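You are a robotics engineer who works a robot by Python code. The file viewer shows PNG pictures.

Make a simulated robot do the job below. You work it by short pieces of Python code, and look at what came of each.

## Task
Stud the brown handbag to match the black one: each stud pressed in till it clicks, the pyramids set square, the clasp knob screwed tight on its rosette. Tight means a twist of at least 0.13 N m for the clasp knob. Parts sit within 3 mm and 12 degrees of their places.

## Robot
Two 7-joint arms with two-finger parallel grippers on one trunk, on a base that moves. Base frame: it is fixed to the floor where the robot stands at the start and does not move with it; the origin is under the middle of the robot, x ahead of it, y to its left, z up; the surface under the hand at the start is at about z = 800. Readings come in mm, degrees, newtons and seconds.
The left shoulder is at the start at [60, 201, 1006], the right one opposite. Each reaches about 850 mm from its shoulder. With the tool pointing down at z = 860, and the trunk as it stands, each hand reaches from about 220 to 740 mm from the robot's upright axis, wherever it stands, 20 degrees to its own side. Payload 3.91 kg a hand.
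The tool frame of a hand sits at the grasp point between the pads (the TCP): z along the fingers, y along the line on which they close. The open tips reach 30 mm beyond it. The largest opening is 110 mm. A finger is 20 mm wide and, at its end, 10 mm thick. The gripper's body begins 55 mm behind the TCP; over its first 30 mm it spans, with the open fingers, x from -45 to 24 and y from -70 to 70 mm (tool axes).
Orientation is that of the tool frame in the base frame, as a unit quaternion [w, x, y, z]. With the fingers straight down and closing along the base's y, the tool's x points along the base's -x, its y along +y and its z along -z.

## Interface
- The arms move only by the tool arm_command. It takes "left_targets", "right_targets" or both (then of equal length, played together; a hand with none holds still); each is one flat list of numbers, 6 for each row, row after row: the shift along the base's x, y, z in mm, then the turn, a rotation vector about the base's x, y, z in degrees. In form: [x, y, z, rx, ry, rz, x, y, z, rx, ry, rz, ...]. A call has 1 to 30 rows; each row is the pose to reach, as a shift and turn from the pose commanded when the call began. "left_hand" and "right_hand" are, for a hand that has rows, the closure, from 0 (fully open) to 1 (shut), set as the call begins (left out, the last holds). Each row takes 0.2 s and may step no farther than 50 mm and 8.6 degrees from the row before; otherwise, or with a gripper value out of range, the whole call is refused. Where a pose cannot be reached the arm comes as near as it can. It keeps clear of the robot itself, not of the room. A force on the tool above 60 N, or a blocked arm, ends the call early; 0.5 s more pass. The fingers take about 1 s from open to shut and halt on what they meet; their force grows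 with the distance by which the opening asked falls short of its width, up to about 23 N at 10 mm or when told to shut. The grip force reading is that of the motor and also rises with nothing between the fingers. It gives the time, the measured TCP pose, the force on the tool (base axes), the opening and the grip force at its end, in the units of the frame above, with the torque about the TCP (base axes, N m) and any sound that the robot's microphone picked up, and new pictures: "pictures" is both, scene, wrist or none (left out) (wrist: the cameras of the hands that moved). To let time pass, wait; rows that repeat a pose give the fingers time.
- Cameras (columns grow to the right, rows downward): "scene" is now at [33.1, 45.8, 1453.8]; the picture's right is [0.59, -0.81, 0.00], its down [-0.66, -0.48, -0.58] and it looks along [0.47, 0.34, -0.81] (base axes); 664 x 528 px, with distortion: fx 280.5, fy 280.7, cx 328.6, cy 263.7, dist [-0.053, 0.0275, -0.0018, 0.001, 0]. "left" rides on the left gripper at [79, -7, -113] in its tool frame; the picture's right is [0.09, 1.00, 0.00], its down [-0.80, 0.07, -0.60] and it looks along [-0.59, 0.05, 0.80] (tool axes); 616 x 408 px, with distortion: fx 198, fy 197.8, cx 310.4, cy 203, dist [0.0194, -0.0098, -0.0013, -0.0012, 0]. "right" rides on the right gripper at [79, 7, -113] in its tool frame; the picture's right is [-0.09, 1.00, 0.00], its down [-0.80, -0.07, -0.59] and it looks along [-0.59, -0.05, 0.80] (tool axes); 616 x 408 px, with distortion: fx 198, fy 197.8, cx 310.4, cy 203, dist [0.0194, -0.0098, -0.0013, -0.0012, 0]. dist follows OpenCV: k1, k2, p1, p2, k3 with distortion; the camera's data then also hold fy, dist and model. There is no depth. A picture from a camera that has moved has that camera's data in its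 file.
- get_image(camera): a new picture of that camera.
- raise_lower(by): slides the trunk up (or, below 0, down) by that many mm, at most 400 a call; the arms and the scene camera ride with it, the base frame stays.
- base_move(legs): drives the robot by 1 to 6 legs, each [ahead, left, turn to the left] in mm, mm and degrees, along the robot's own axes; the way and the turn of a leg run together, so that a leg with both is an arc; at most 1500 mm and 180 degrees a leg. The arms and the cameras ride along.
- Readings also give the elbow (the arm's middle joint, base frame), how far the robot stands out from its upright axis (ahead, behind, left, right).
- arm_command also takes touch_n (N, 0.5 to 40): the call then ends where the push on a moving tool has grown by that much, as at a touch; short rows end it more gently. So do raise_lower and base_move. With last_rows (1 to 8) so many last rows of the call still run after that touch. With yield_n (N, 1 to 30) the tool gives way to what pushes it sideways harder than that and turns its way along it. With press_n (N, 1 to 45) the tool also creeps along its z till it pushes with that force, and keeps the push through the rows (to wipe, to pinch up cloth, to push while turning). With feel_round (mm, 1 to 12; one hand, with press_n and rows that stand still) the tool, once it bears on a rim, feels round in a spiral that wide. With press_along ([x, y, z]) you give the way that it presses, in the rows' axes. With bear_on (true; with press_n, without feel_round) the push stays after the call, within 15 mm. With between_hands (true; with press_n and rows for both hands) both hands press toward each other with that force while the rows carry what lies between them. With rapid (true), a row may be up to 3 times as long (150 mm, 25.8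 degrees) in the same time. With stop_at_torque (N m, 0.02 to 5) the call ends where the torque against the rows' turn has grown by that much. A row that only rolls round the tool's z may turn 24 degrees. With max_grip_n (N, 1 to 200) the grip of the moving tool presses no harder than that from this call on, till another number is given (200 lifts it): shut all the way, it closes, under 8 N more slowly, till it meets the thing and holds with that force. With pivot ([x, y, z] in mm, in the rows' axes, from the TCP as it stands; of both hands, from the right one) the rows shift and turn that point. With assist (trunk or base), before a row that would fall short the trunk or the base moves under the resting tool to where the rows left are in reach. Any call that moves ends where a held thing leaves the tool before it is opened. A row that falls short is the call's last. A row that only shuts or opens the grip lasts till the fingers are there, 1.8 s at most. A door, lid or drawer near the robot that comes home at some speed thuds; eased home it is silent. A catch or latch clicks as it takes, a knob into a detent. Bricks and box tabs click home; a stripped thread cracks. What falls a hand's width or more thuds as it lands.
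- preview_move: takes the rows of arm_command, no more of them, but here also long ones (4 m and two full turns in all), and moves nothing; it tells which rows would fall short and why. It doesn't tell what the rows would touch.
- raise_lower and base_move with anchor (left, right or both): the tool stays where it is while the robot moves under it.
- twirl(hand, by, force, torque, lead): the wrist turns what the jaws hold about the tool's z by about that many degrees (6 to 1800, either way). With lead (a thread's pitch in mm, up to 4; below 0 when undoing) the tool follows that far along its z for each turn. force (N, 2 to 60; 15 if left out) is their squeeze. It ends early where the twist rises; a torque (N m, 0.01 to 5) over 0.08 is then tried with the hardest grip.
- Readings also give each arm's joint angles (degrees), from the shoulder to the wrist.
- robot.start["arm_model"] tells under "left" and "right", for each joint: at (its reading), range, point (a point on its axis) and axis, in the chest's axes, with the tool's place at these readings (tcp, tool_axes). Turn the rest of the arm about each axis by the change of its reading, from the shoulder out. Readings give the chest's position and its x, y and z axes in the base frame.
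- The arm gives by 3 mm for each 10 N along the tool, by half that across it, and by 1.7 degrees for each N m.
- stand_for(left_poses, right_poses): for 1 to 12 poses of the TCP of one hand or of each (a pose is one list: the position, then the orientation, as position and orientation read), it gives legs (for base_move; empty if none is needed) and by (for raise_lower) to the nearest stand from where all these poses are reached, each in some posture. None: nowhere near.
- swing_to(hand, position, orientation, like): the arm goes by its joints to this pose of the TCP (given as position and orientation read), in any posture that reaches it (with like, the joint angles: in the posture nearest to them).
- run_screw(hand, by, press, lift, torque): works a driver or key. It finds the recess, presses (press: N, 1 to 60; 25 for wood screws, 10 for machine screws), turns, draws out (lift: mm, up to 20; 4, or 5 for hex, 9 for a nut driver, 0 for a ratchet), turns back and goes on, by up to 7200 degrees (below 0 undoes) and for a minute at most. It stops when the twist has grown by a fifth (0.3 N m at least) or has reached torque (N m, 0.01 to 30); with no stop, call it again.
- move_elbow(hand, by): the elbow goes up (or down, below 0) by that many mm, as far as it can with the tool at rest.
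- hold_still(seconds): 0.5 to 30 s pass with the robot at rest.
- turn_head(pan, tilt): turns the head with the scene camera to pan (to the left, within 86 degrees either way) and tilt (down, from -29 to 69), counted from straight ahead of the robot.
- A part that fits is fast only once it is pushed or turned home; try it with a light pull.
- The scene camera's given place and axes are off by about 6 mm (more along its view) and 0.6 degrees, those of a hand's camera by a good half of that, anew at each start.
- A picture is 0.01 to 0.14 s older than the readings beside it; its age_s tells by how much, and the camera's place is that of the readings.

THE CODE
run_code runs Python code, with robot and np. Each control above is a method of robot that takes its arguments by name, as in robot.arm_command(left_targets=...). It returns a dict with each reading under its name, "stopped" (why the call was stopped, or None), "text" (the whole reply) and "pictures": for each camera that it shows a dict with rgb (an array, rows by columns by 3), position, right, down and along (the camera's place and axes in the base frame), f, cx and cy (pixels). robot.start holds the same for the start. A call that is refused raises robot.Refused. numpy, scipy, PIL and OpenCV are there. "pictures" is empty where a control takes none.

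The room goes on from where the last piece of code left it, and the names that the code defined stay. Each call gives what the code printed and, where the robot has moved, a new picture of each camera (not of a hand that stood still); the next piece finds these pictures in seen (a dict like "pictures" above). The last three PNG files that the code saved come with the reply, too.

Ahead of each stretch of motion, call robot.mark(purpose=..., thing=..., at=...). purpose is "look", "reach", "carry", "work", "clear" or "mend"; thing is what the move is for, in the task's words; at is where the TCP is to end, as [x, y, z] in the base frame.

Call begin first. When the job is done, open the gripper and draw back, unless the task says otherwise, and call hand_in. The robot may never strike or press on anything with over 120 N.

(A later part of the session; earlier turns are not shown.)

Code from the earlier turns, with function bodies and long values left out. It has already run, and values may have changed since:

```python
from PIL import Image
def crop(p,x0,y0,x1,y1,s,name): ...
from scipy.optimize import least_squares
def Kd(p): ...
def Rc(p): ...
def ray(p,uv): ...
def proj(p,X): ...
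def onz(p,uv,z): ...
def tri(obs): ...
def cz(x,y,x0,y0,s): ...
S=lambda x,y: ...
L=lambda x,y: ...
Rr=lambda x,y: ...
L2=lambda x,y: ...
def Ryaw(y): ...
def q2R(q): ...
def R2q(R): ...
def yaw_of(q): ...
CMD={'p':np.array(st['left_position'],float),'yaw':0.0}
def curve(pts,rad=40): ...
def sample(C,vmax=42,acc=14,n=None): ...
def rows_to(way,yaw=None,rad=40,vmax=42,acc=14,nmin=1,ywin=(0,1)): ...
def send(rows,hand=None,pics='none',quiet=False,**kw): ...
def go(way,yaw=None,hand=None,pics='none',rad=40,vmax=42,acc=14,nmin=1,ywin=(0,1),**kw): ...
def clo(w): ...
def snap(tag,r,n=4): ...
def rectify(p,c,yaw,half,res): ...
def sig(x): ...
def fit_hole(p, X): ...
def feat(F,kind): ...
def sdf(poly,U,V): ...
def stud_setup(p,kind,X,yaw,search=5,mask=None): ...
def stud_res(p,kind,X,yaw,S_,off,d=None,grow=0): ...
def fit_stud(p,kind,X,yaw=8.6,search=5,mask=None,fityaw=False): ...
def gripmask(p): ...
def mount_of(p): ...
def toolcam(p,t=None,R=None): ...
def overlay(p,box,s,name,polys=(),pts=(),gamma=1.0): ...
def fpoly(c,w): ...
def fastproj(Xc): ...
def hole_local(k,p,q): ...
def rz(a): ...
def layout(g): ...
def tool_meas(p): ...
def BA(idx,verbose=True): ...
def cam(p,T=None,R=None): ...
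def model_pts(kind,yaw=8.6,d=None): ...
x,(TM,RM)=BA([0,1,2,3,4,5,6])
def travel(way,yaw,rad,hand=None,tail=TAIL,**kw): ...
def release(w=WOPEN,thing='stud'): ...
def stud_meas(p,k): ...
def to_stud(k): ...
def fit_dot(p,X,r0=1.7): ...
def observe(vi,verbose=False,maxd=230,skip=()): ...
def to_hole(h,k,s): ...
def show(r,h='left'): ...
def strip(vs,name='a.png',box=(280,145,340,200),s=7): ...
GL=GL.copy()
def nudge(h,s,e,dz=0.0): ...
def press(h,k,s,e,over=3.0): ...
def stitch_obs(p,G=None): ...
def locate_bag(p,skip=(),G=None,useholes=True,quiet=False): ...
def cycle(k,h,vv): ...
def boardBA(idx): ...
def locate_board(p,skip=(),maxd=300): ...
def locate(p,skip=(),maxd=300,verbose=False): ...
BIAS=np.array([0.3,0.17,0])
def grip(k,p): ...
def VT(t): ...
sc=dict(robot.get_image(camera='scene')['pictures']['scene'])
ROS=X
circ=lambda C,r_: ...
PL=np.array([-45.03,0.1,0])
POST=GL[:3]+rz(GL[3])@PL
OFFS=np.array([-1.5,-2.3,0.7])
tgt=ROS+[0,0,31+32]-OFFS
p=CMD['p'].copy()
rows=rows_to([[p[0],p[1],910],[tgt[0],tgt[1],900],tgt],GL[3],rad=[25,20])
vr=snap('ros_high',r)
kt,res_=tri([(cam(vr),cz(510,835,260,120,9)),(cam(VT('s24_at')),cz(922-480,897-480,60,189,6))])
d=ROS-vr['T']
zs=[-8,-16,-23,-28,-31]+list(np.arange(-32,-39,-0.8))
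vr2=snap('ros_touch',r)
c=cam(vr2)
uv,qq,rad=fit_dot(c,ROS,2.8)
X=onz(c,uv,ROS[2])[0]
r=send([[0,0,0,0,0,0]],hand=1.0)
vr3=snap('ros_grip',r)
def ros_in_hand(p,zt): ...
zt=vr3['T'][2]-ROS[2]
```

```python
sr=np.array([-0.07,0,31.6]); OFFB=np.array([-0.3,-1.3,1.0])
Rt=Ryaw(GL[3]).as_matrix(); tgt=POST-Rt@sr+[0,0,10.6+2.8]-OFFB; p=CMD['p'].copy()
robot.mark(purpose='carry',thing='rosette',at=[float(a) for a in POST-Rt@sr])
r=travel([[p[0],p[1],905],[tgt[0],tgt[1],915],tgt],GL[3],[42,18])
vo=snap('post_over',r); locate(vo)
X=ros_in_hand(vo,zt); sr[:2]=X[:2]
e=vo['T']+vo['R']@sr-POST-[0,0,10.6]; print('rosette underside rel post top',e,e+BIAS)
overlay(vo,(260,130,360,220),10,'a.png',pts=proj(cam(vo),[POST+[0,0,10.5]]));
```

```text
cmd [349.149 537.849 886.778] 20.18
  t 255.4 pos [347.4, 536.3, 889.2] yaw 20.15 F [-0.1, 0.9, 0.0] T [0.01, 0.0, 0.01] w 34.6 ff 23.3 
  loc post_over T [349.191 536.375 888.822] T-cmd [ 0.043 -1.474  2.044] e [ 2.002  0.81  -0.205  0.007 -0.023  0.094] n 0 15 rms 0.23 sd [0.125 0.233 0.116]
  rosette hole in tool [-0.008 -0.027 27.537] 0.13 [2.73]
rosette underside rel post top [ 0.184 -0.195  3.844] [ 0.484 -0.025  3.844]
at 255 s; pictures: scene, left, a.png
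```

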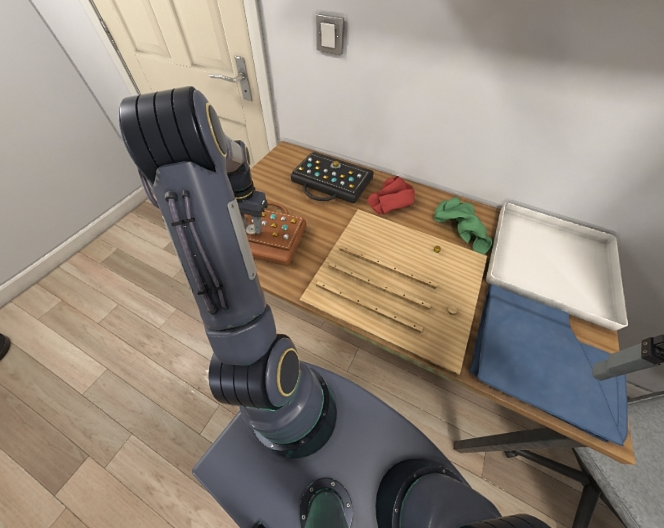

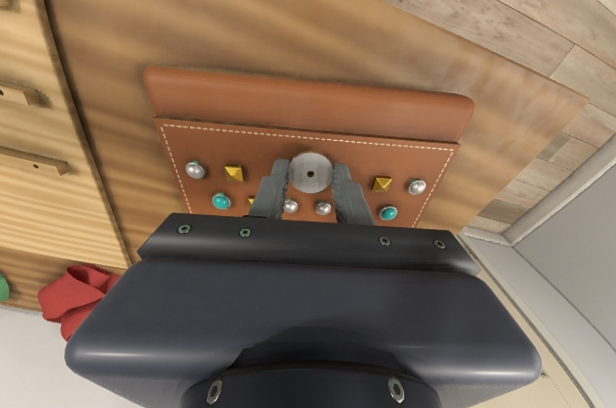

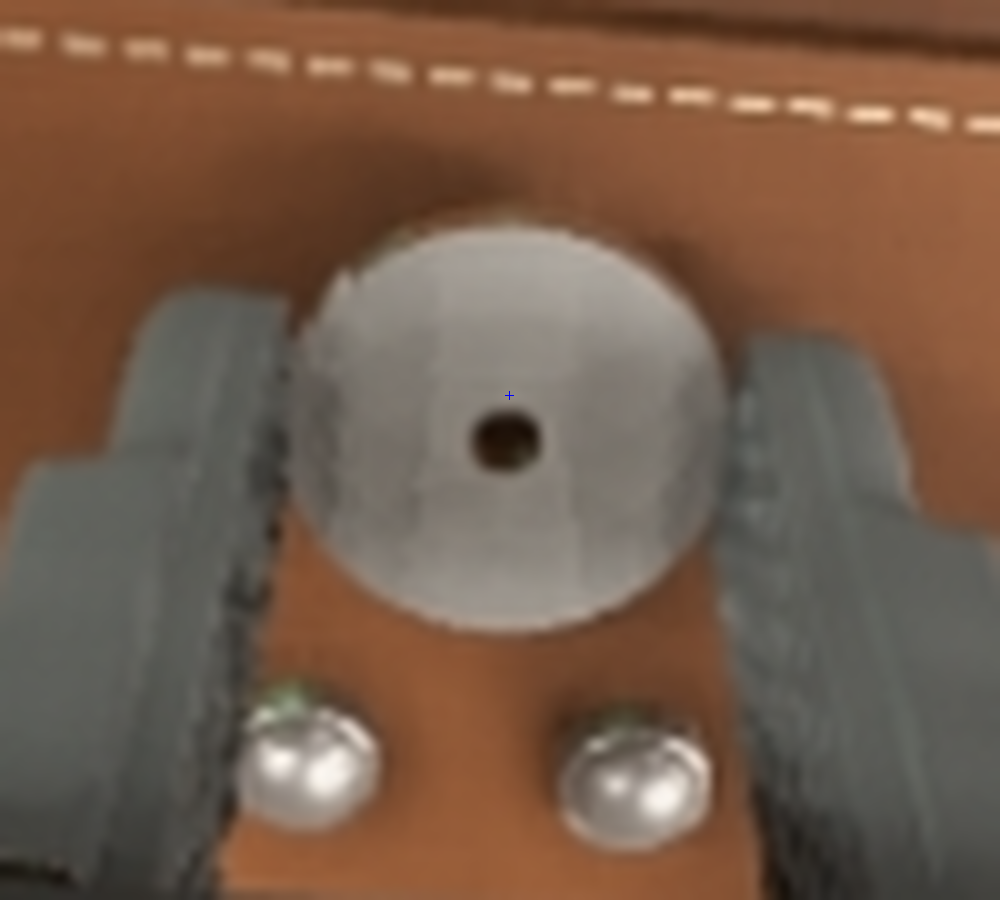

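```python
depth=e[2]+10.6+2.0
zs=np.linspace(0,-depth,12)[1:]
r=send([[-0.25,0.1,z,0,0,0] for z in zs],touch_n=3.5)
vi_=snap('post_in',r); locate(vi_)
if r['stopped']: CMD['p'][2]=vi_['T'][2]-1.5
rel=vi_['T']+vi_['R']@sr-POST; print('rosette underside rel post foot',rel)
overlay(vi_,(260,130,360,220),10,'a.png',pts=proj(cam(vi_),[POST+[0,0,10.5]]));
```

```text
cmd [348.899 537.949 870.334] 20.18
  t 258.2 pos [348.0, 535.9, 874.3] yaw 20.15 F [0.7, -0.3, 0.3] T [0.01, 0.02, -0.01] w 34.6 ff 23.2 ["stopped in row 11 (left hand): the force on the tool changed by as much as was asked; the commanded pose now lies on the row's line, as far along as the tool got"]
  loc post_in T [348.593 536.237 874.135] T-cmd [-0.305 -1.713  3.801] e [ 0.805  1.239  0.053  0.014 -0.007  0.12 ] n 0 15 rms 0.21 sd [0.115 0.225 0.106]
rosette underside rel post foot [-0.375 -0.322 -0.243]
at 258 s; pictures: scene, left, a.png
```

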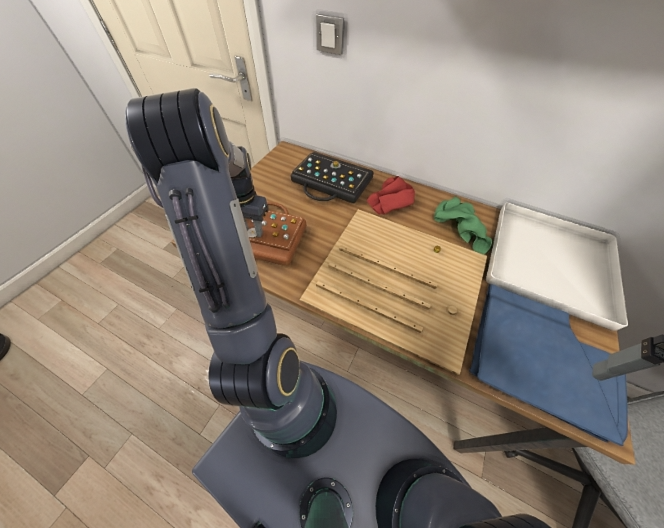

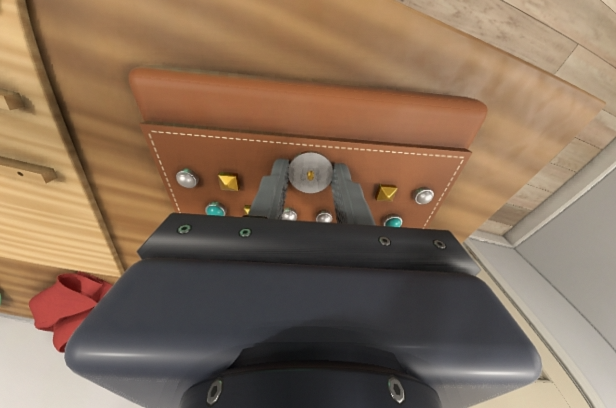

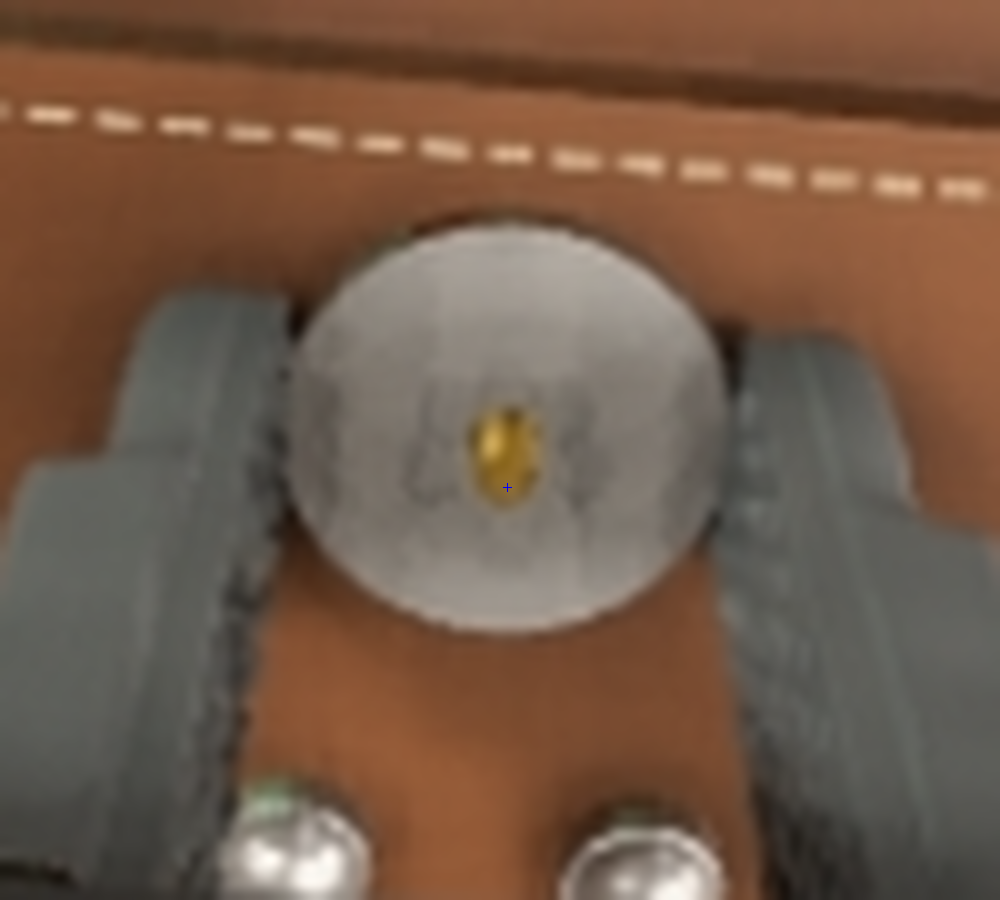

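```python
ZB=807.8
def cyl(C,r_,h_,ch=0.8):
    t=np.linspace(0,2*np.pi,40,endpoint=False)
    return np.vstack([np.array(C)+np.c_[rr*np.cos(t),rr*np.sin(t),np.full(40,z)] for rr,z in((r_,0),(r_,h_-ch),(r_-ch,h_))])
def fit_knob(views,x0,free=(0,1,2,3)):
    items=[]
    for p in views:
        c=cam(p); poly=proj(c,cyl([x0[0],x0[1],ZB],x0[2],x0[3])); lo=np.floor(poly.min(0)).astype(int)-7; hi=np.ceil(poly.max(0)).astype(int)+8
        U,V=np.meshgrid(np.arange(max(lo[0],0),hi[0]),np.arange(lo[1],hi[1])); m=(sdf(poly,U,V)<5)&~gripmask(p)[V,U]
        items.append((c,U[m],V[m],np.clip(feat(p['F'][V,U],'G'),0.33,0.64)[m]))
    x0=np.array(x0,float); free=list(free)
    def res(y):
        x=x0.copy(); x[free]=y; out=[]
        for c,U,V,f in items:
            a=sig(-sdf(proj(c,cyl([x[0],x[1],ZB],x[2],x[3])),U,V)/0.45); M=np.c_[np.ones(len(a)),a]
            out.append((M@np.linalg.lstsq(M,f,rcond=None)[0]-f)/0.3)
        return np.concatenate(out)
    o=least_squares(res,x0[free],loss='soft_l1',f_scale=0.15); x=x0.copy(); x[free]=o.x; print('  knob',x,'rms %.2f'%np.std(o.fun)); return x
kn=fit_knob([vr],[636,73,9,13]); kn=fit_knob([vr,VT('s24_at')],kn)
release(44,'rosette')
OFFS=np.array([-1.4,-2.1,0.8])
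tgt=np.array([kn[0],kn[1],ZB+kn[3]+31+10])-OFFS; p=CMD['p'].copy()
robot.mark(purpose='reach',thing='clasp knob',at=[float(kn[0]),float(kn[1]),ZB+35])
r=travel([[p[0],p[1],910],[tgt[0],tgt[1],895],tgt],GL[3],[25,20],hand=clo(44),tail=np.array([4,2.]))
vk=snap('knob_high',r); locate(vk)
kn=fit_knob([vr,VT('s24_at'),vk],kn)
c=cam(vk); pp=proj(c,cyl([kn[0],kn[1],ZB],kn[2],kn[3]))
overlay(vk,(280,135,340,195),16,'a.png',[pp[:40],pp[80:]]);
```

```text
knob [638.392  75.264   9.261  10.845] rms 0.06
  knob [638.115  75.04    9.147  11.485] rms 0.16
cmd [639.515  77.14  859.485] 20.18
  t 263.9 pos [640.0, 74.9, 861.6] yaw 20.15 F [-0.7, 0.3, 0.3] T [0.03, 0.01, -0.01] w 43.7 ff 0.1 
  loc knob_high T [639.261  73.606 860.27 ] T-cmd [-0.253 -3.533  0.785] e [-0.227 -1.428 -0.744 -0.053 -0.043  0.066] n 1 rms 0.18 sd [0.398 0.676 0.609]
  knob [638.852  75.014   9.183  11.002] rms 0.13
at 264 s; pictures: scene, left, a.png
```

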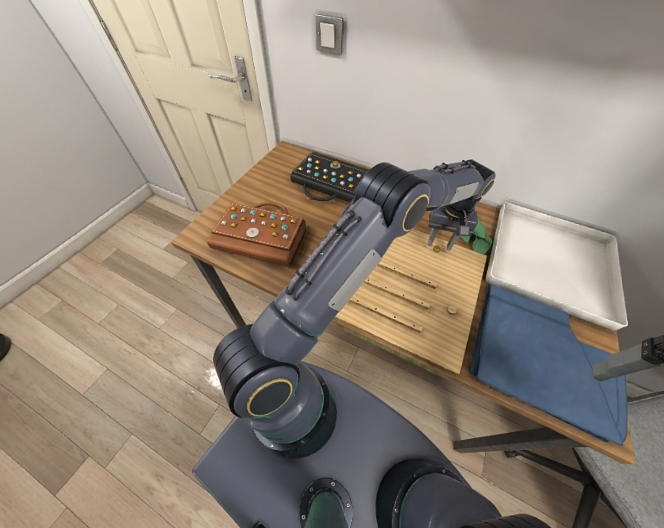

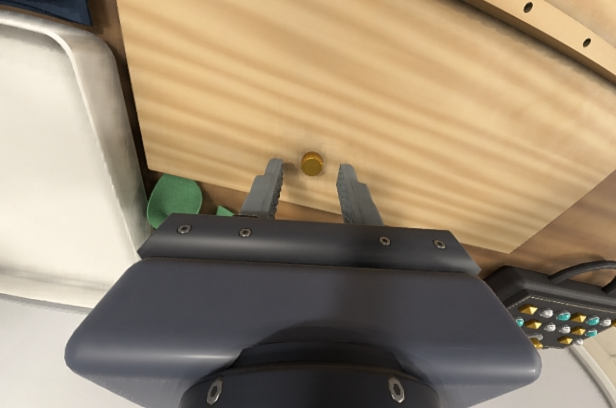

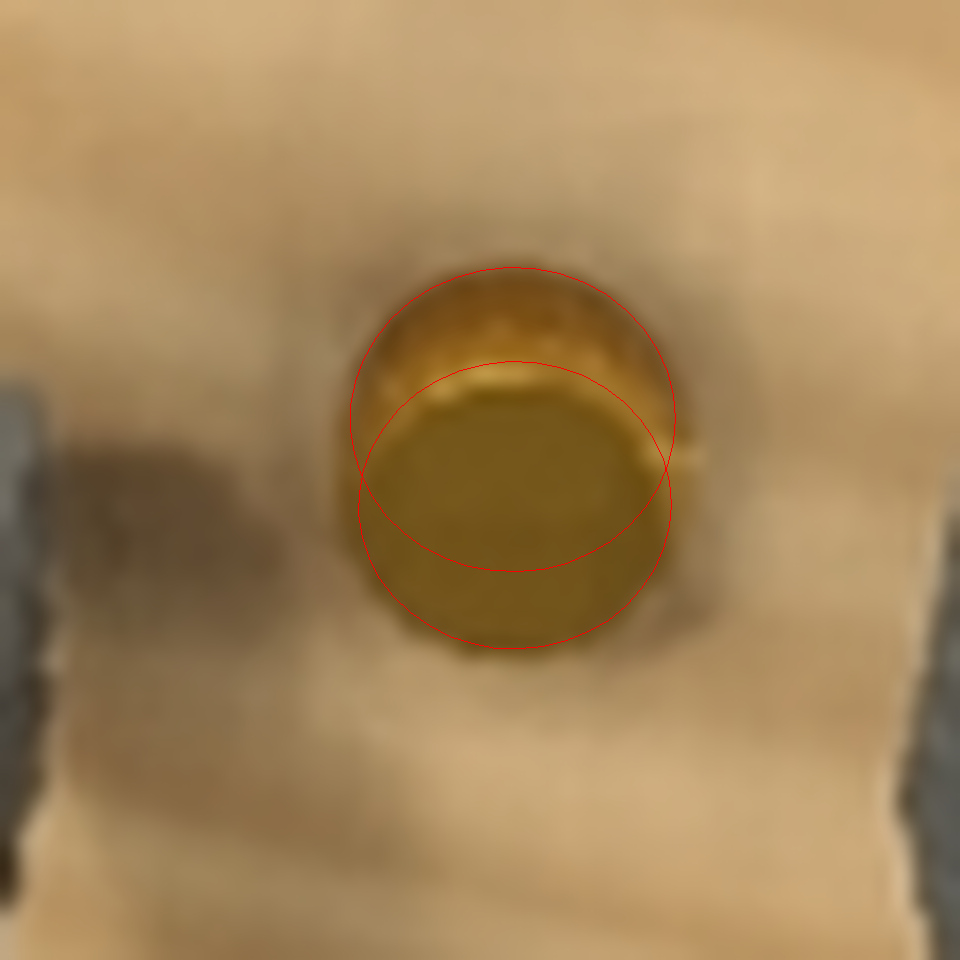

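```python
tl=[]
for t in ('s24_at','s25_at','ros_high'):
    p=VT(t); c=cam(p); C=np.array([kn[0],kn[1],ZB]); uv=proj(c,C+[0,0,6])[0]; x0=int(uv[0]-18); y0=int(uv[1]-18)
    tl.append(overlay(p,(x0,y0,x0+36,y0+36),13,None,pts=proj(c,C+np.array([[0,0,z] for z in(0,5,10,15)]))))
Image.fromarray(np.hstack(tl)).save('a.png')
overlay(vk,(495,280,616,360),10,'b.png',gamma=0.8)
print(tri([(cam(vk),cz(515,518,280,135,16)),(cam(vr),cz(510,835,260,120,9))]))
```

```text
(array([639.087,  75.439, 819.014]), [array([ 0.3, -0. ]), array([-0.2,  0. ])])
at 264 s; pictures: a.png, b.png
```

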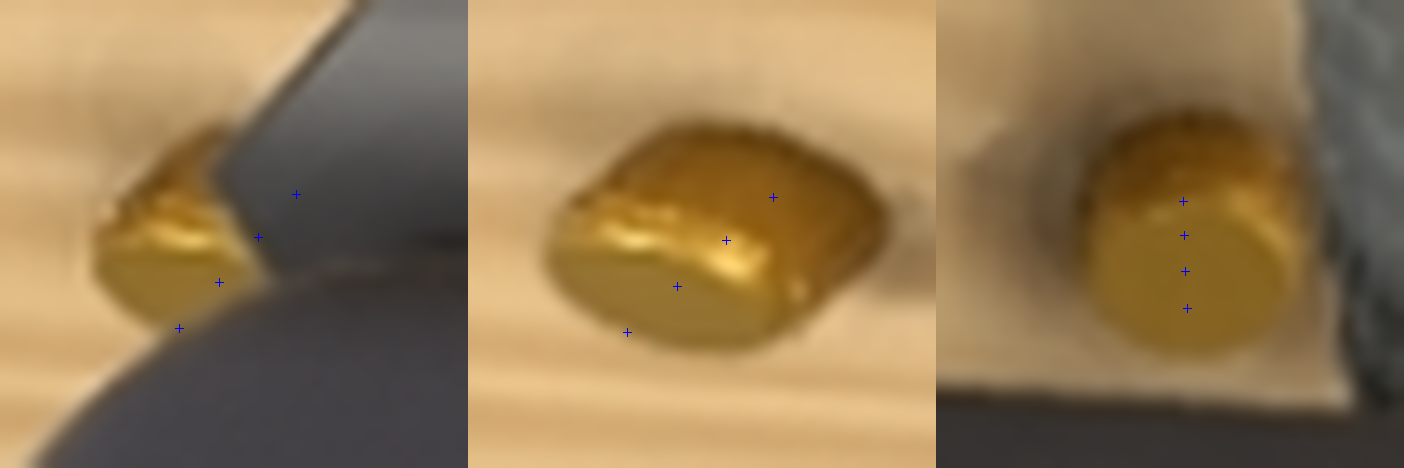

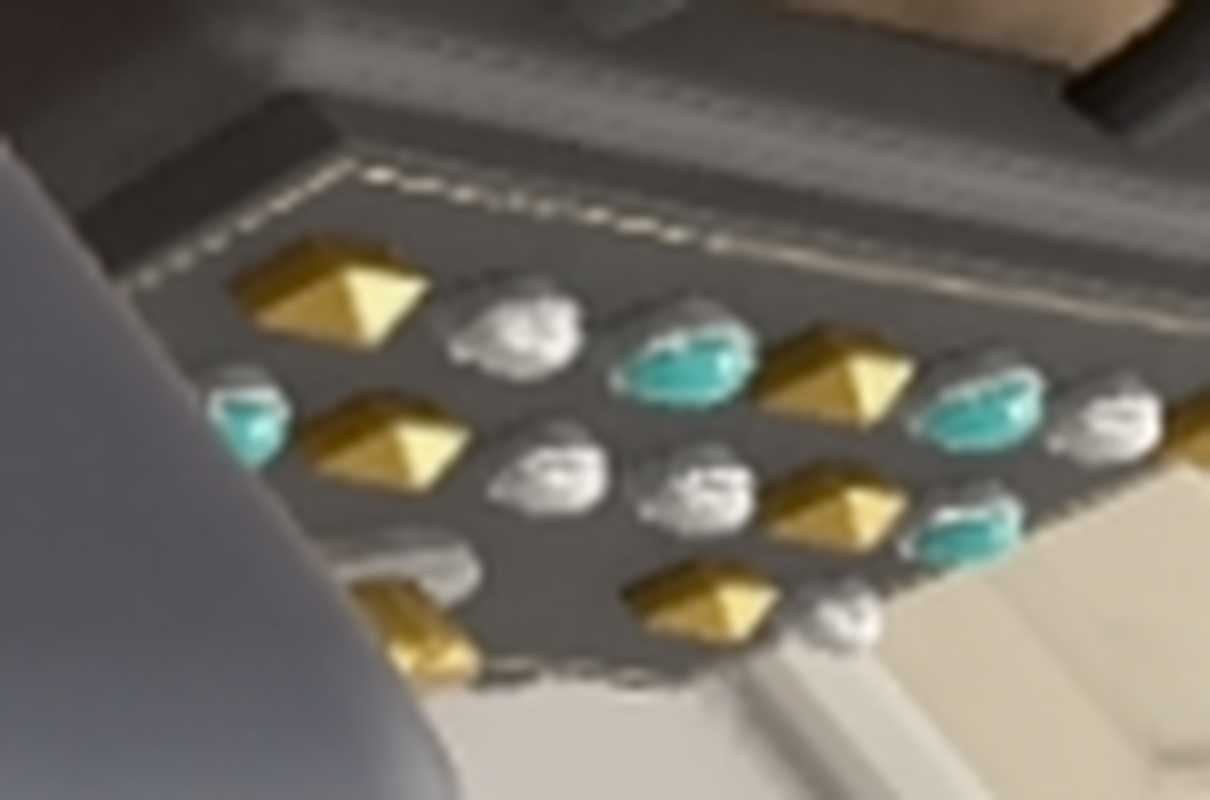

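```python
def cyl(C,r_,h_,ch=1.3):
    t=np.linspace(0,2*np.pi,40,endpoint=False)
    return np.vstack([np.array(C)+np.c_[rr*np.cos(t),rr*np.sin(t),np.full(40,z)] for rr,z in((r_,0),(r_,h_-ch),(r_-ch,h_))])
kn=fit_knob([vr,VT('s25_at')],kn); kd=kn.copy()
k1=fit_knob([vk],kn,free=(0,1))
d=np.array([k1[0],k1[1],ZB+34])-vk['T']; print(d)
r=send([[d[0],d[1],d[2]*f,0,0,0] for f in (0.35,0.7,0.9,1.0)],hand=clo(28))
vk2=snap('knob_at',r); locate(vk2)
k2=fit_knob([vk2],kn,free=(0,1)); sk=vk2['R'].T@(np.array([k2[0],k2[1],ZB])-vk2['T']); print('knob foot in tool',sk)
c=cam(vk2); pp=proj(c,cyl([k2[0],k2[1],ZB],kn[2],kn[3]))
overlay(vk2,(280,145,340,205),14,'a.png',[pp[:40],pp[80:]]);
```

```text
knob [638.209  75.104   9.206  11.195] rms 0.09
  knob [639.111  75.034   9.206  11.195] rms 0.06
[ -0.15    1.428 -18.47 ]
cmd [639.364  78.567 841.015] 20.18
  t 265.0 pos [639.5, 78.3, 843.7] yaw 20.15 F [-0.3, 0.1, 0.3] T [-0.01, 0.04, 0.02] w 27.7 ff 0.0 
  loc knob_at T [638.365  77.859 842.691] T-cmd [-0.999 -0.709  1.676] e [0. 0. 0. 0. 0. 0.] n 0 rms 0.00 sd [0.7 0.7 0.6]
  knob [638.437  75.833   9.206  11.195] rms 0.16
knob foot in tool [ 0.472 -2.104 34.883]
at 265 s; pictures: scene, left, a.png
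```

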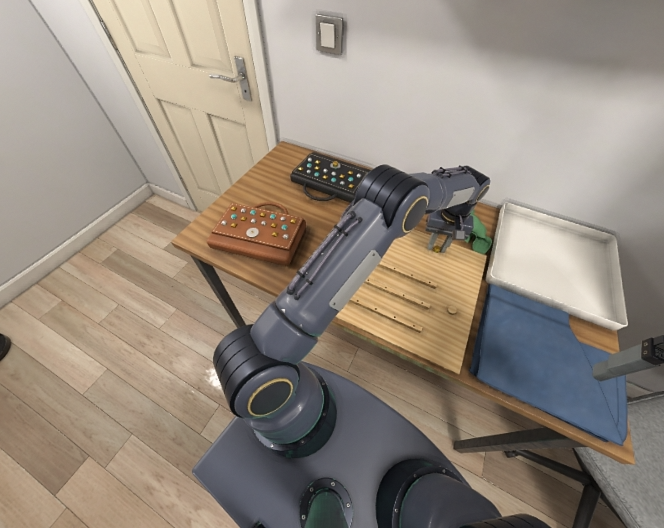

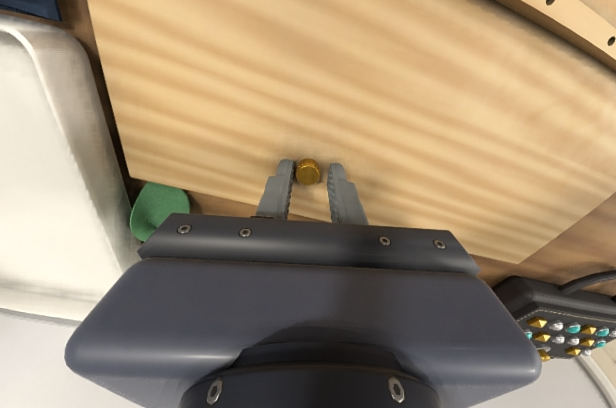

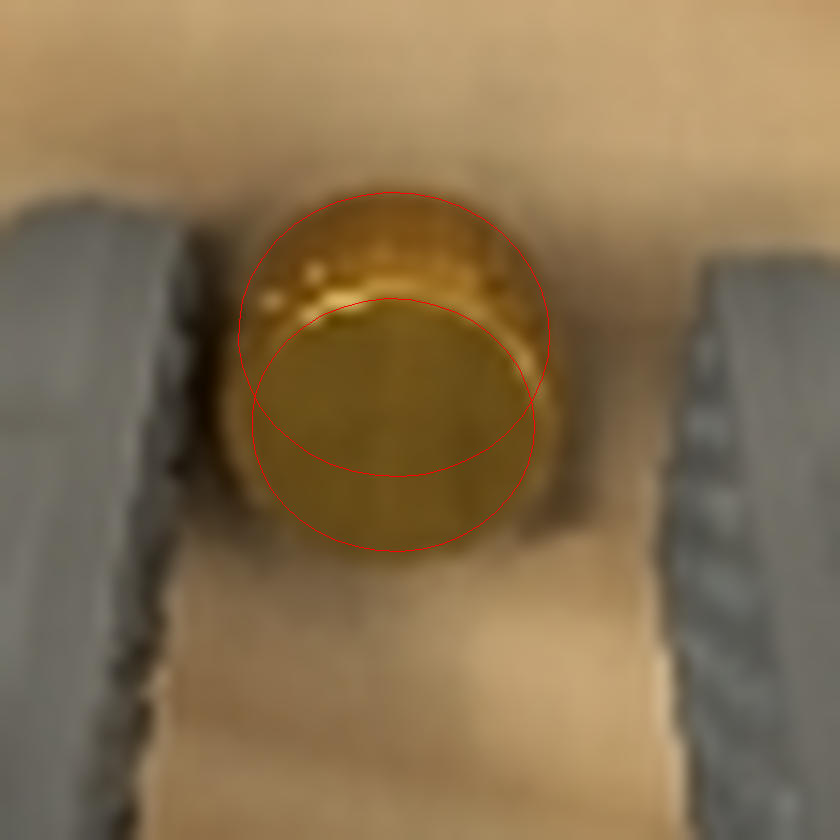

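```python
r=send([[0.25,-1.6,-0.5,0,0,0]])
r=send([[0,0,0,0,0,0]],hand=1.0)
vk3=snap('knob_grip',r); locate(vk3)
k3=fit_knob([vk3],k2,free=(0,1)); sk=vk3['R'].T@(np.array([k3[0],k3[1],ZB])-vk3['T']); print('knob foot in tool',sk)
c=cam(vk3); pp=proj(c,cyl([k3[0],k3[1],ZB],kn[2],kn[3]))
overlay(vk3,(280,145,340,205),14,'a.png',[pp[:40],pp[80:]]);
```

```text
cmd [639.614  76.967 840.515] 20.18
  t 265.8 pos [639.2, 77.5, 842.1] yaw 20.15 F [-0.3, -0.1, 0.4] T [0.0, 0.0, 0.02] w 27.7 ff 0.0 
cmd [639.614  76.967 840.515] 20.18
  t 266.6 pos [639.4, 77.7, 842.4] yaw 20.04 F [0.2, -0.2, 0.0] T [0.0, 0.0, -0.03] w 17.0 ff 22.8 
  loc knob_grip T [639.318  76.521 842.558] T-cmd [-0.296 -0.447  2.043] e [0. 0. 0. 0. 0. 0.] n 0 rms 0.00 sd [0.7 0.7 0.6]
  knob [639.768  76.707   9.206  11.195] rms 0.12
knob foot in tool [-0.61   0.104 34.756]
at 267 s; pictures: scene, left, a.png
```

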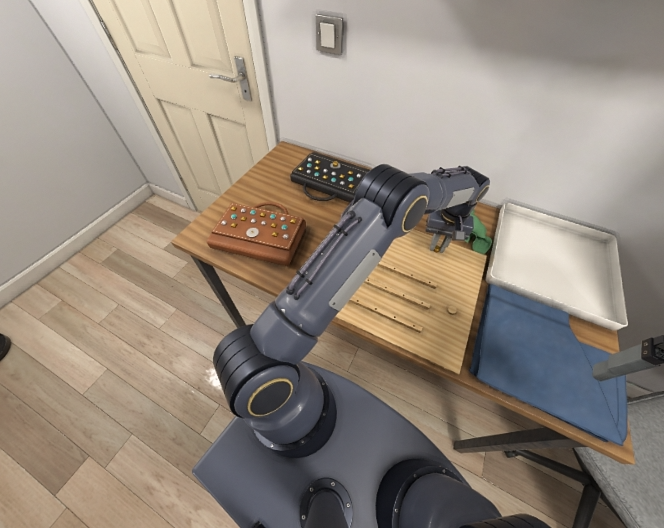

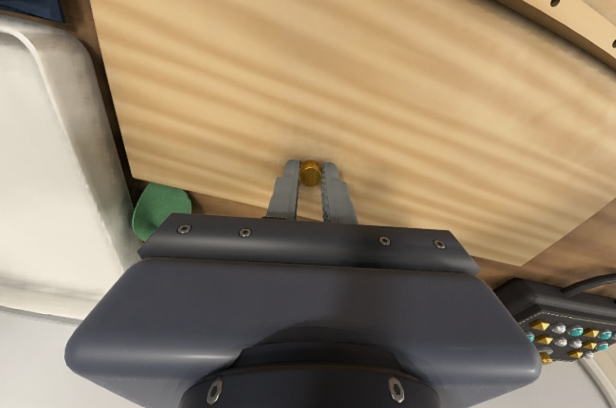

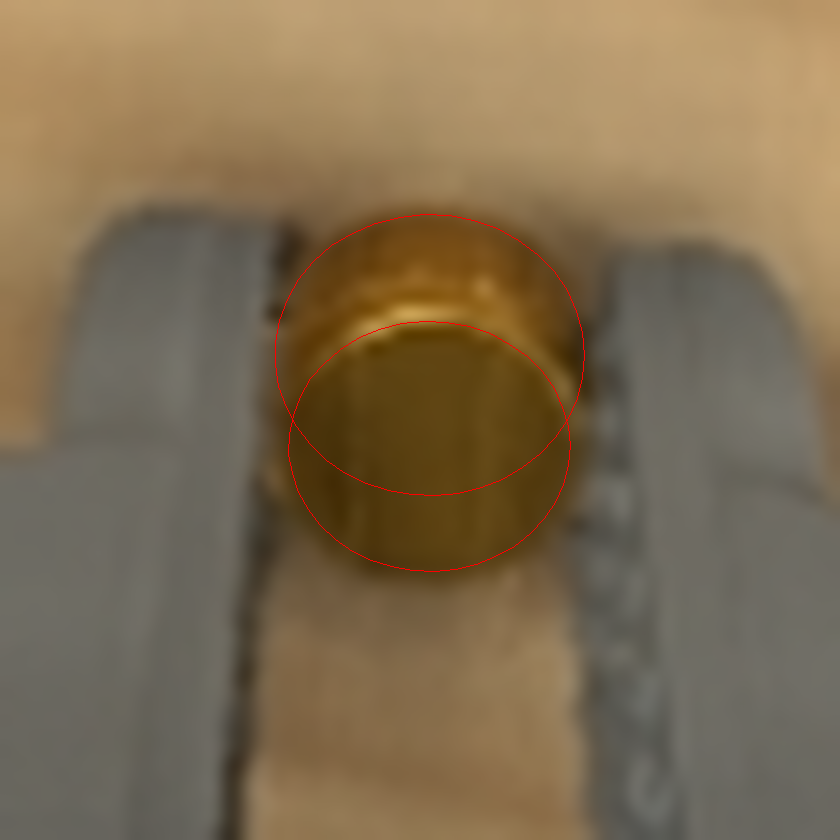

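```python
sk=np.array([-0.35,0,34.25]); OFFB=np.array([-0.1,-1.5,1.5])
Rt=Ryaw(GL[3]).as_matrix(); tgt=POST-Rt@sk+[0,0,10.6+2.8]-OFFB; p=CMD['p'].copy()
robot.mark(purpose='carry',thing='clasp knob',at=[float(a) for a in POST-Rt@sk+[0,0,10]])
r=travel([[p[0],p[1],905],[tgt[0],tgt[1],917],tgt],GL[3],[42,18])
print(r['text'])
vo=snap('knob_over',r); locate(vo)
e=vo['T']+vo['R']@sk-POST-[0,0,10.6]; print('knob foot rel post top',e,'tilt',vo['R'][:,2])
overlay(vo,(270,130,350,210),11,'a.png',pts=proj(cam(vo),[POST+[0,0,10.5],POST+[0,0,4]]));
```

```text
cmd [348.686 537.953 888.928] 20.18
  t 272.0 pos [348.3, 536.6, 889.8] yaw 20.04 F [-0.2, -0.8, -0.2] T [-0.02, -0.01, 0.03] w 16.7 ff 23.2 
time: 272.0
left_position: [348.3, 536.6, 889.8]
left_orientation: [-0.002, -0.174, 0.985, 0.001]
left_wrist_force: [-0.2, -0.8, -0.2]
left_torque: [-0.02, -0.01, 0.03]
left_width: 16.7
left_finger_force: 23.2
left_joint angles: [26.0, 21.4, -24.5, 92.4, -6.0, 53.2, -24.7]
left_elbow: [170.8, 360.3, 1286.0]
right_position: [308.2, -251.8, 1117.2]
right_orientation: [-0.001, 0.0, 1.0, -0.001]
right_wrist_force: [0.2, 0.5, -0.5]
right_torque: [-0.01, 0.01, 0.0]
right_width: 110.0
right_finger_force: 0.1
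right_joint angles: [-39.0, -10.3, -20.9, 102.8, -22.7, 93.3, 18.5]
right_elbow: [12.4, -351.7, 1303.6]
left joints allow a turn about the tool's z of: [160.0, -240.0]
trunk travel left (down, up): [-450.0, 140.0]
robot x, y, heading: [-4.3, 4.6, 0.3]
stands out: [404.0, 287.0, 598.0, 424.0]
chest position: [1.1, 0.4, 1006.2]
chest axes: [[1.0, 0.0, -0.0011], [0.0, 1.0, -0.0005], [0.0011, 0.0005, 1.0]]
head pan, tilt: [35.9, 54.4]
  loc knob_over T [348.084 536.763 889.921] T-cmd [-0.601 -1.19   0.993] e [ 0.155  0.36   0.723  0.002 -0.01   0.12 ] n 0 15 rms 0.21 sd [0.125 0.233 0.116]
knob foot rel post top [-0.607  0.335  2.292] tilt [-0.003  0.001 -1.   ]
at 272 s; pictures: scene, left, a.png
```

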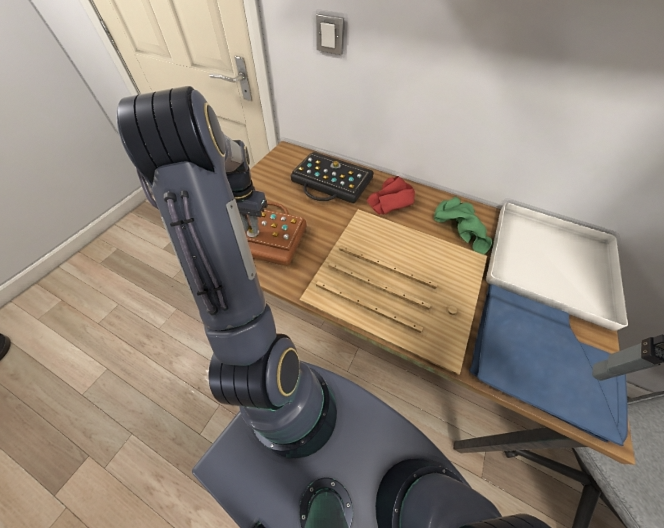

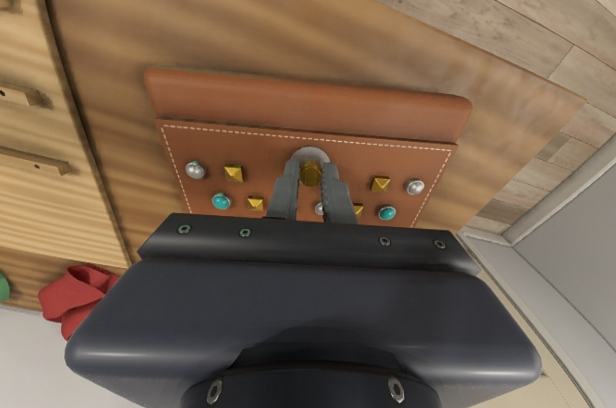

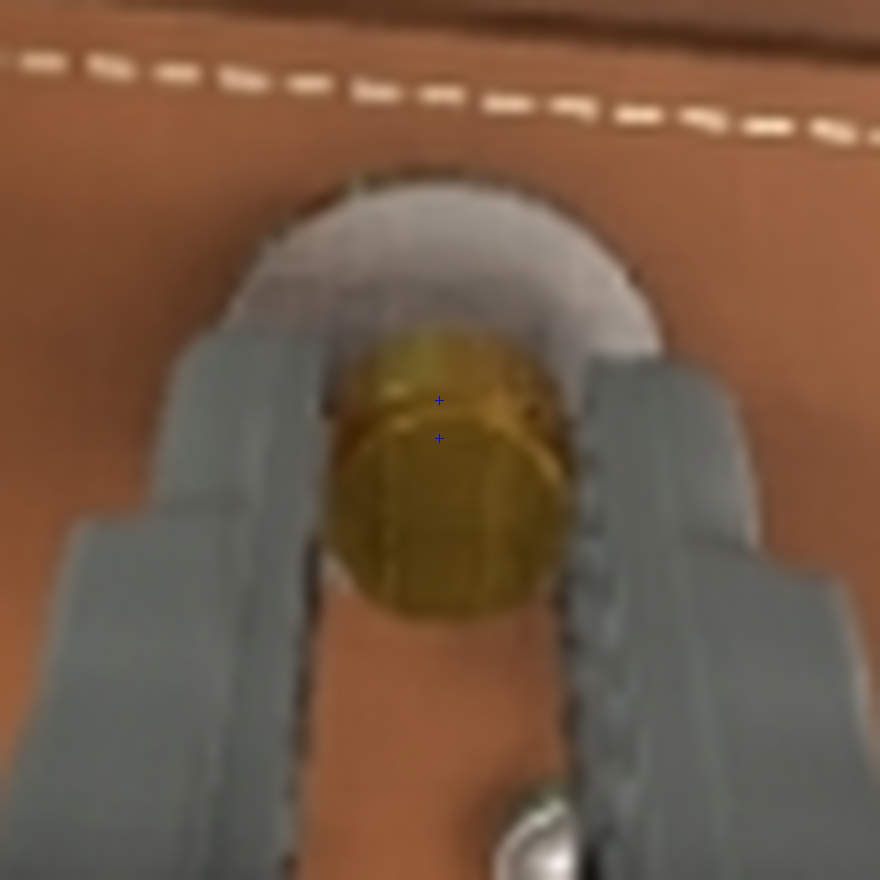

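```python
r=send([[0.35,-0.35,z,0,0,0] for z in np.arange(-1,-11.1,-1.0)],touch_n=3.0)
vi_=snap('knob_on',r); locate(vi_)
if r['stopped']: CMD['p'][2]=vi_['T'][2]-1.5
rel=vi_['T']+vi_['R']@sk-POST; print('knob foot rel post foot',rel)
overlay(vi_,(270,130,350,210),11,'a.png',pts=proj(cam(vi_),[POST+[0,0,10.5],POST+[0,0,4]]));
```

```text
cmd [349.036 537.603 877.928] 20.18
  t 274.1 pos [349.4, 537.4, 883.5] yaw 20.04 F [-1.5, -0.5, -0.3] T [-0.03, -0.01, -0.01] w 16.7 ff 23.1 ["stopped in row 8 (left hand): the force on the tool changed by as much as was asked; the commanded pose now lies on the row's line, as far along as the tool got"]
  loc knob_on T [349.001 536.497 883.927] T-cmd [-0.034 -1.106  5.999] e [ 0.04   0.623  0.792  0.016 -0.015  0.105] n 0 15 rms 0.24 sd [0.121 0.23  0.113]
knob foot rel post foot [0.282 0.007 6.898]
at 274 s; pictures: scene, left, a.png
```

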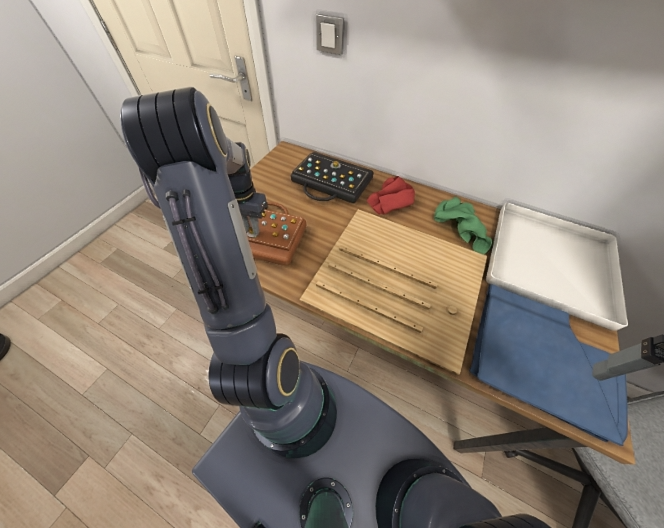

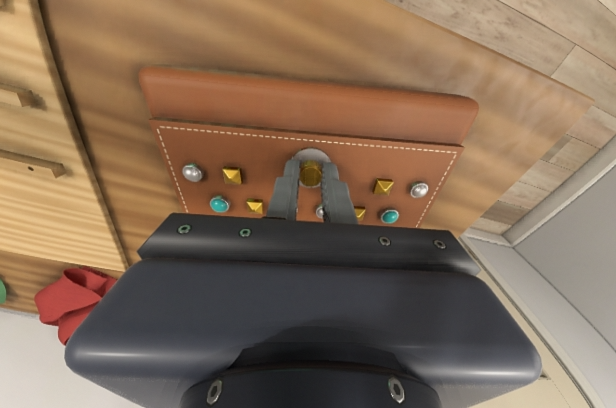

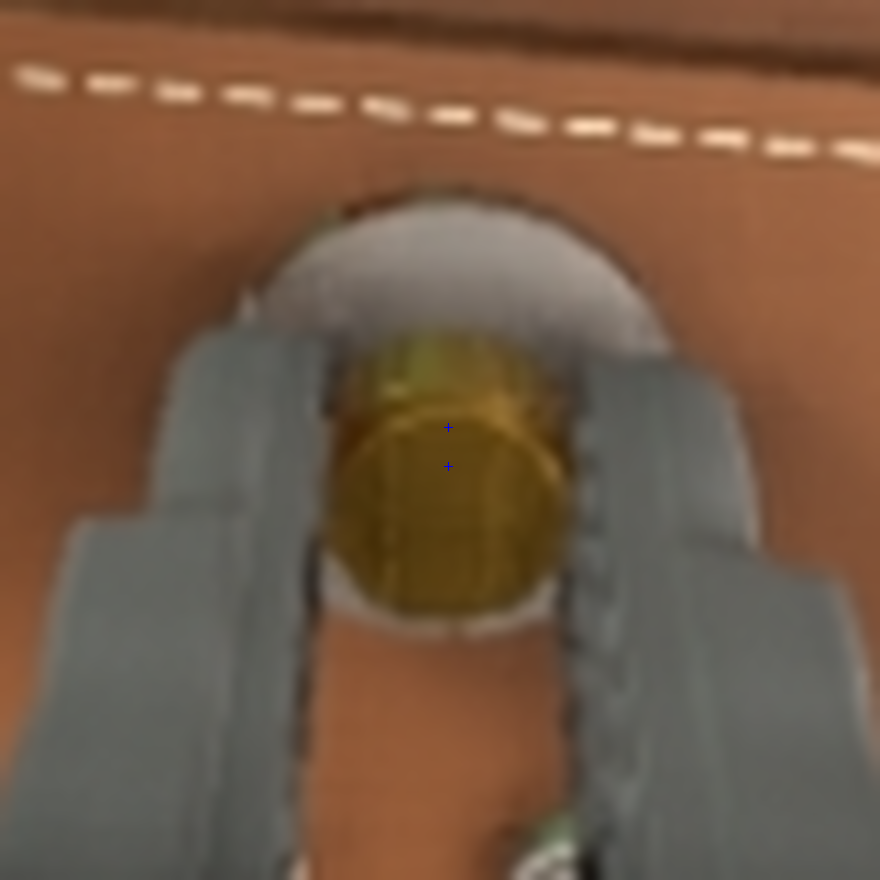

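```python
robot.mark(purpose='work',thing='clasp knob',at=[float(a) for a in POST+[0,0,4+sk[2]]])
angs=[-8,-24,-44,-64,-84,-104,-122,-135]
r=send([[0,0,0,0,0,a] for a in angs],press_n=4.0,stop_at_torque=0.12)
print(r['text'])
q=snap('knob_t1',r); locate(q)
print('knob foot rel post foot',q['T']+q['R']@sk-POST)
```

```text
cmd [349.036 537.603 882.427] -114.82
  t 276.1 pos [349.0, 537.0, 883.1] yaw -115.07 F [-1.3, 0.7, 3.9] T [-0.02, 0.01, 0.0] w 16.7 ff 23.1 
time: 276.1
left_position: [349.0, 537.0, 883.1]
left_orientation: [-0.003, 0.844, 0.537, 0.001]
left_wrist_force: [-1.3, 0.7, 3.9]
left_torque: [-0.02, 0.01, 0.0]
left_width: 16.7
left_finger_force: 23.1
left_joint angles: [46.2, 20.6, 1.9, 92.8, -18.8, 53.6, -150.0]
left_elbow: [142.7, 390.8, 1275.1]
right_position: [307.8, -251.9, 1117.2]
right_orientation: [-0.001, 0.0, 1.0, -0.001]
right_wrist_force: [0.3, -0.3, 0.0]
right_torque: [0.03, 0.0, -0.01]
right_width: 110.0
right_finger_force: 0.1
right_joint angles: [-39.0, -10.3, -20.9, 102.8, -22.7, 93.3, 18.5]
right_elbow: [12.4, -351.7, 1303.6]
left joints allow a turn about the tool's z of: [30.0, -360.0]
trunk travel left (down, up): [-450.0, 140.0]
robot x, y, heading: [-4.3, 4.6, 0.3]
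stands out: [409.0, 287.0, 635.0, 424.0]
chest position: [0.7, 0.3, 1006.2]
chest axes: [[1.0, 0.0, -0.0007], [0.0, 1.0, -0.0004], [0.0007, 0.0004, 1.0]]
head pan, tilt: [35.9, 54.4]
  loc knob_t1 T [348.792 536.425 883.581] T-cmd [-0.243 -1.178  1.155] e [ 0.398 -1.77   0.763 -0.051  0.003  0.89 ] n 0 15 rms 0.42 sd [0.158 0.214 0.139]
knob foot rel post foot [-0.278 -0.321  6.552]
at 276 s; pictures: scene, left
```

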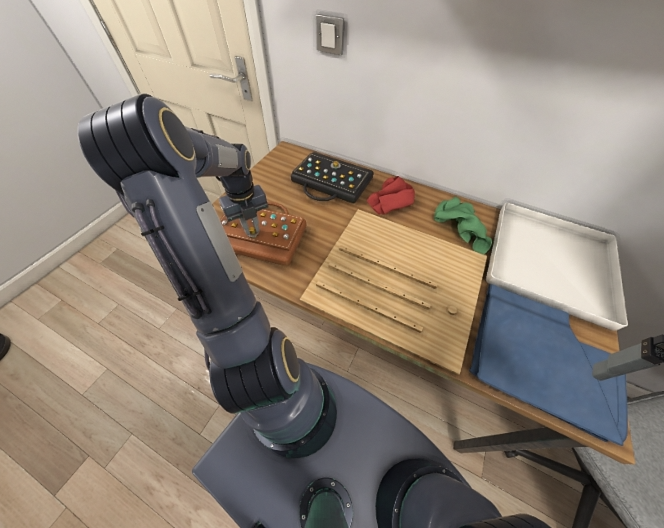

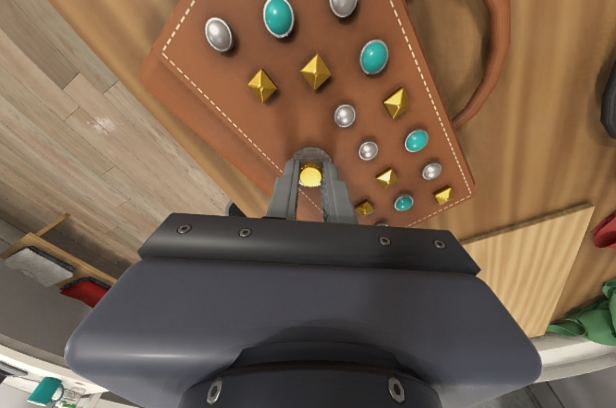

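```python
r=send([[0,0,0,0,0,0]],hand=clo(26))
r=send([[0,0,0,0,0,a] for a in (10,30,53,76,99,120,135)])
q=snap('knob_back',r); locate(q); print('tool rel post',q['T']-POST)
def knob_top(p):
    # height and place of the knob from its outline, radius fixed
    c=cam(p); return c
overlay(q,(270,130,350,210),11,'a.png',pts=proj(cam(q),[POST+[0,0,6.5+11.2],POST+[0,0,4]]));
```

```text
cmd [349.036 537.603 882.427] -114.82
  t 277.3 pos [348.9, 536.7, 884.0] yaw -115.07 F [-0.3, -0.2, 0.2] T [-0.03, -0.01, 0.03] w 25.8 ff 0.0 
cmd [349.036 537.603 882.427] 20.18
  t 279.2 pos [348.8, 537.0, 883.0] yaw 20.28 F [0.4, 0.4, 0.6] T [0.02, 0.03, 0.0] w 25.8 ff 0.0 
  loc knob_back T [348.606 535.636 881.816] T-cmd [-0.43  -1.967 -0.611] e [-0.094 -0.276 -0.195 -0.001 -0.022  0.175] n 0 15 rms 0.28 sd [0.12  0.228 0.112]
tool rel post [-0.308 -0.938 39.037]
at 279 s; pictures: scene, left, a.png
```

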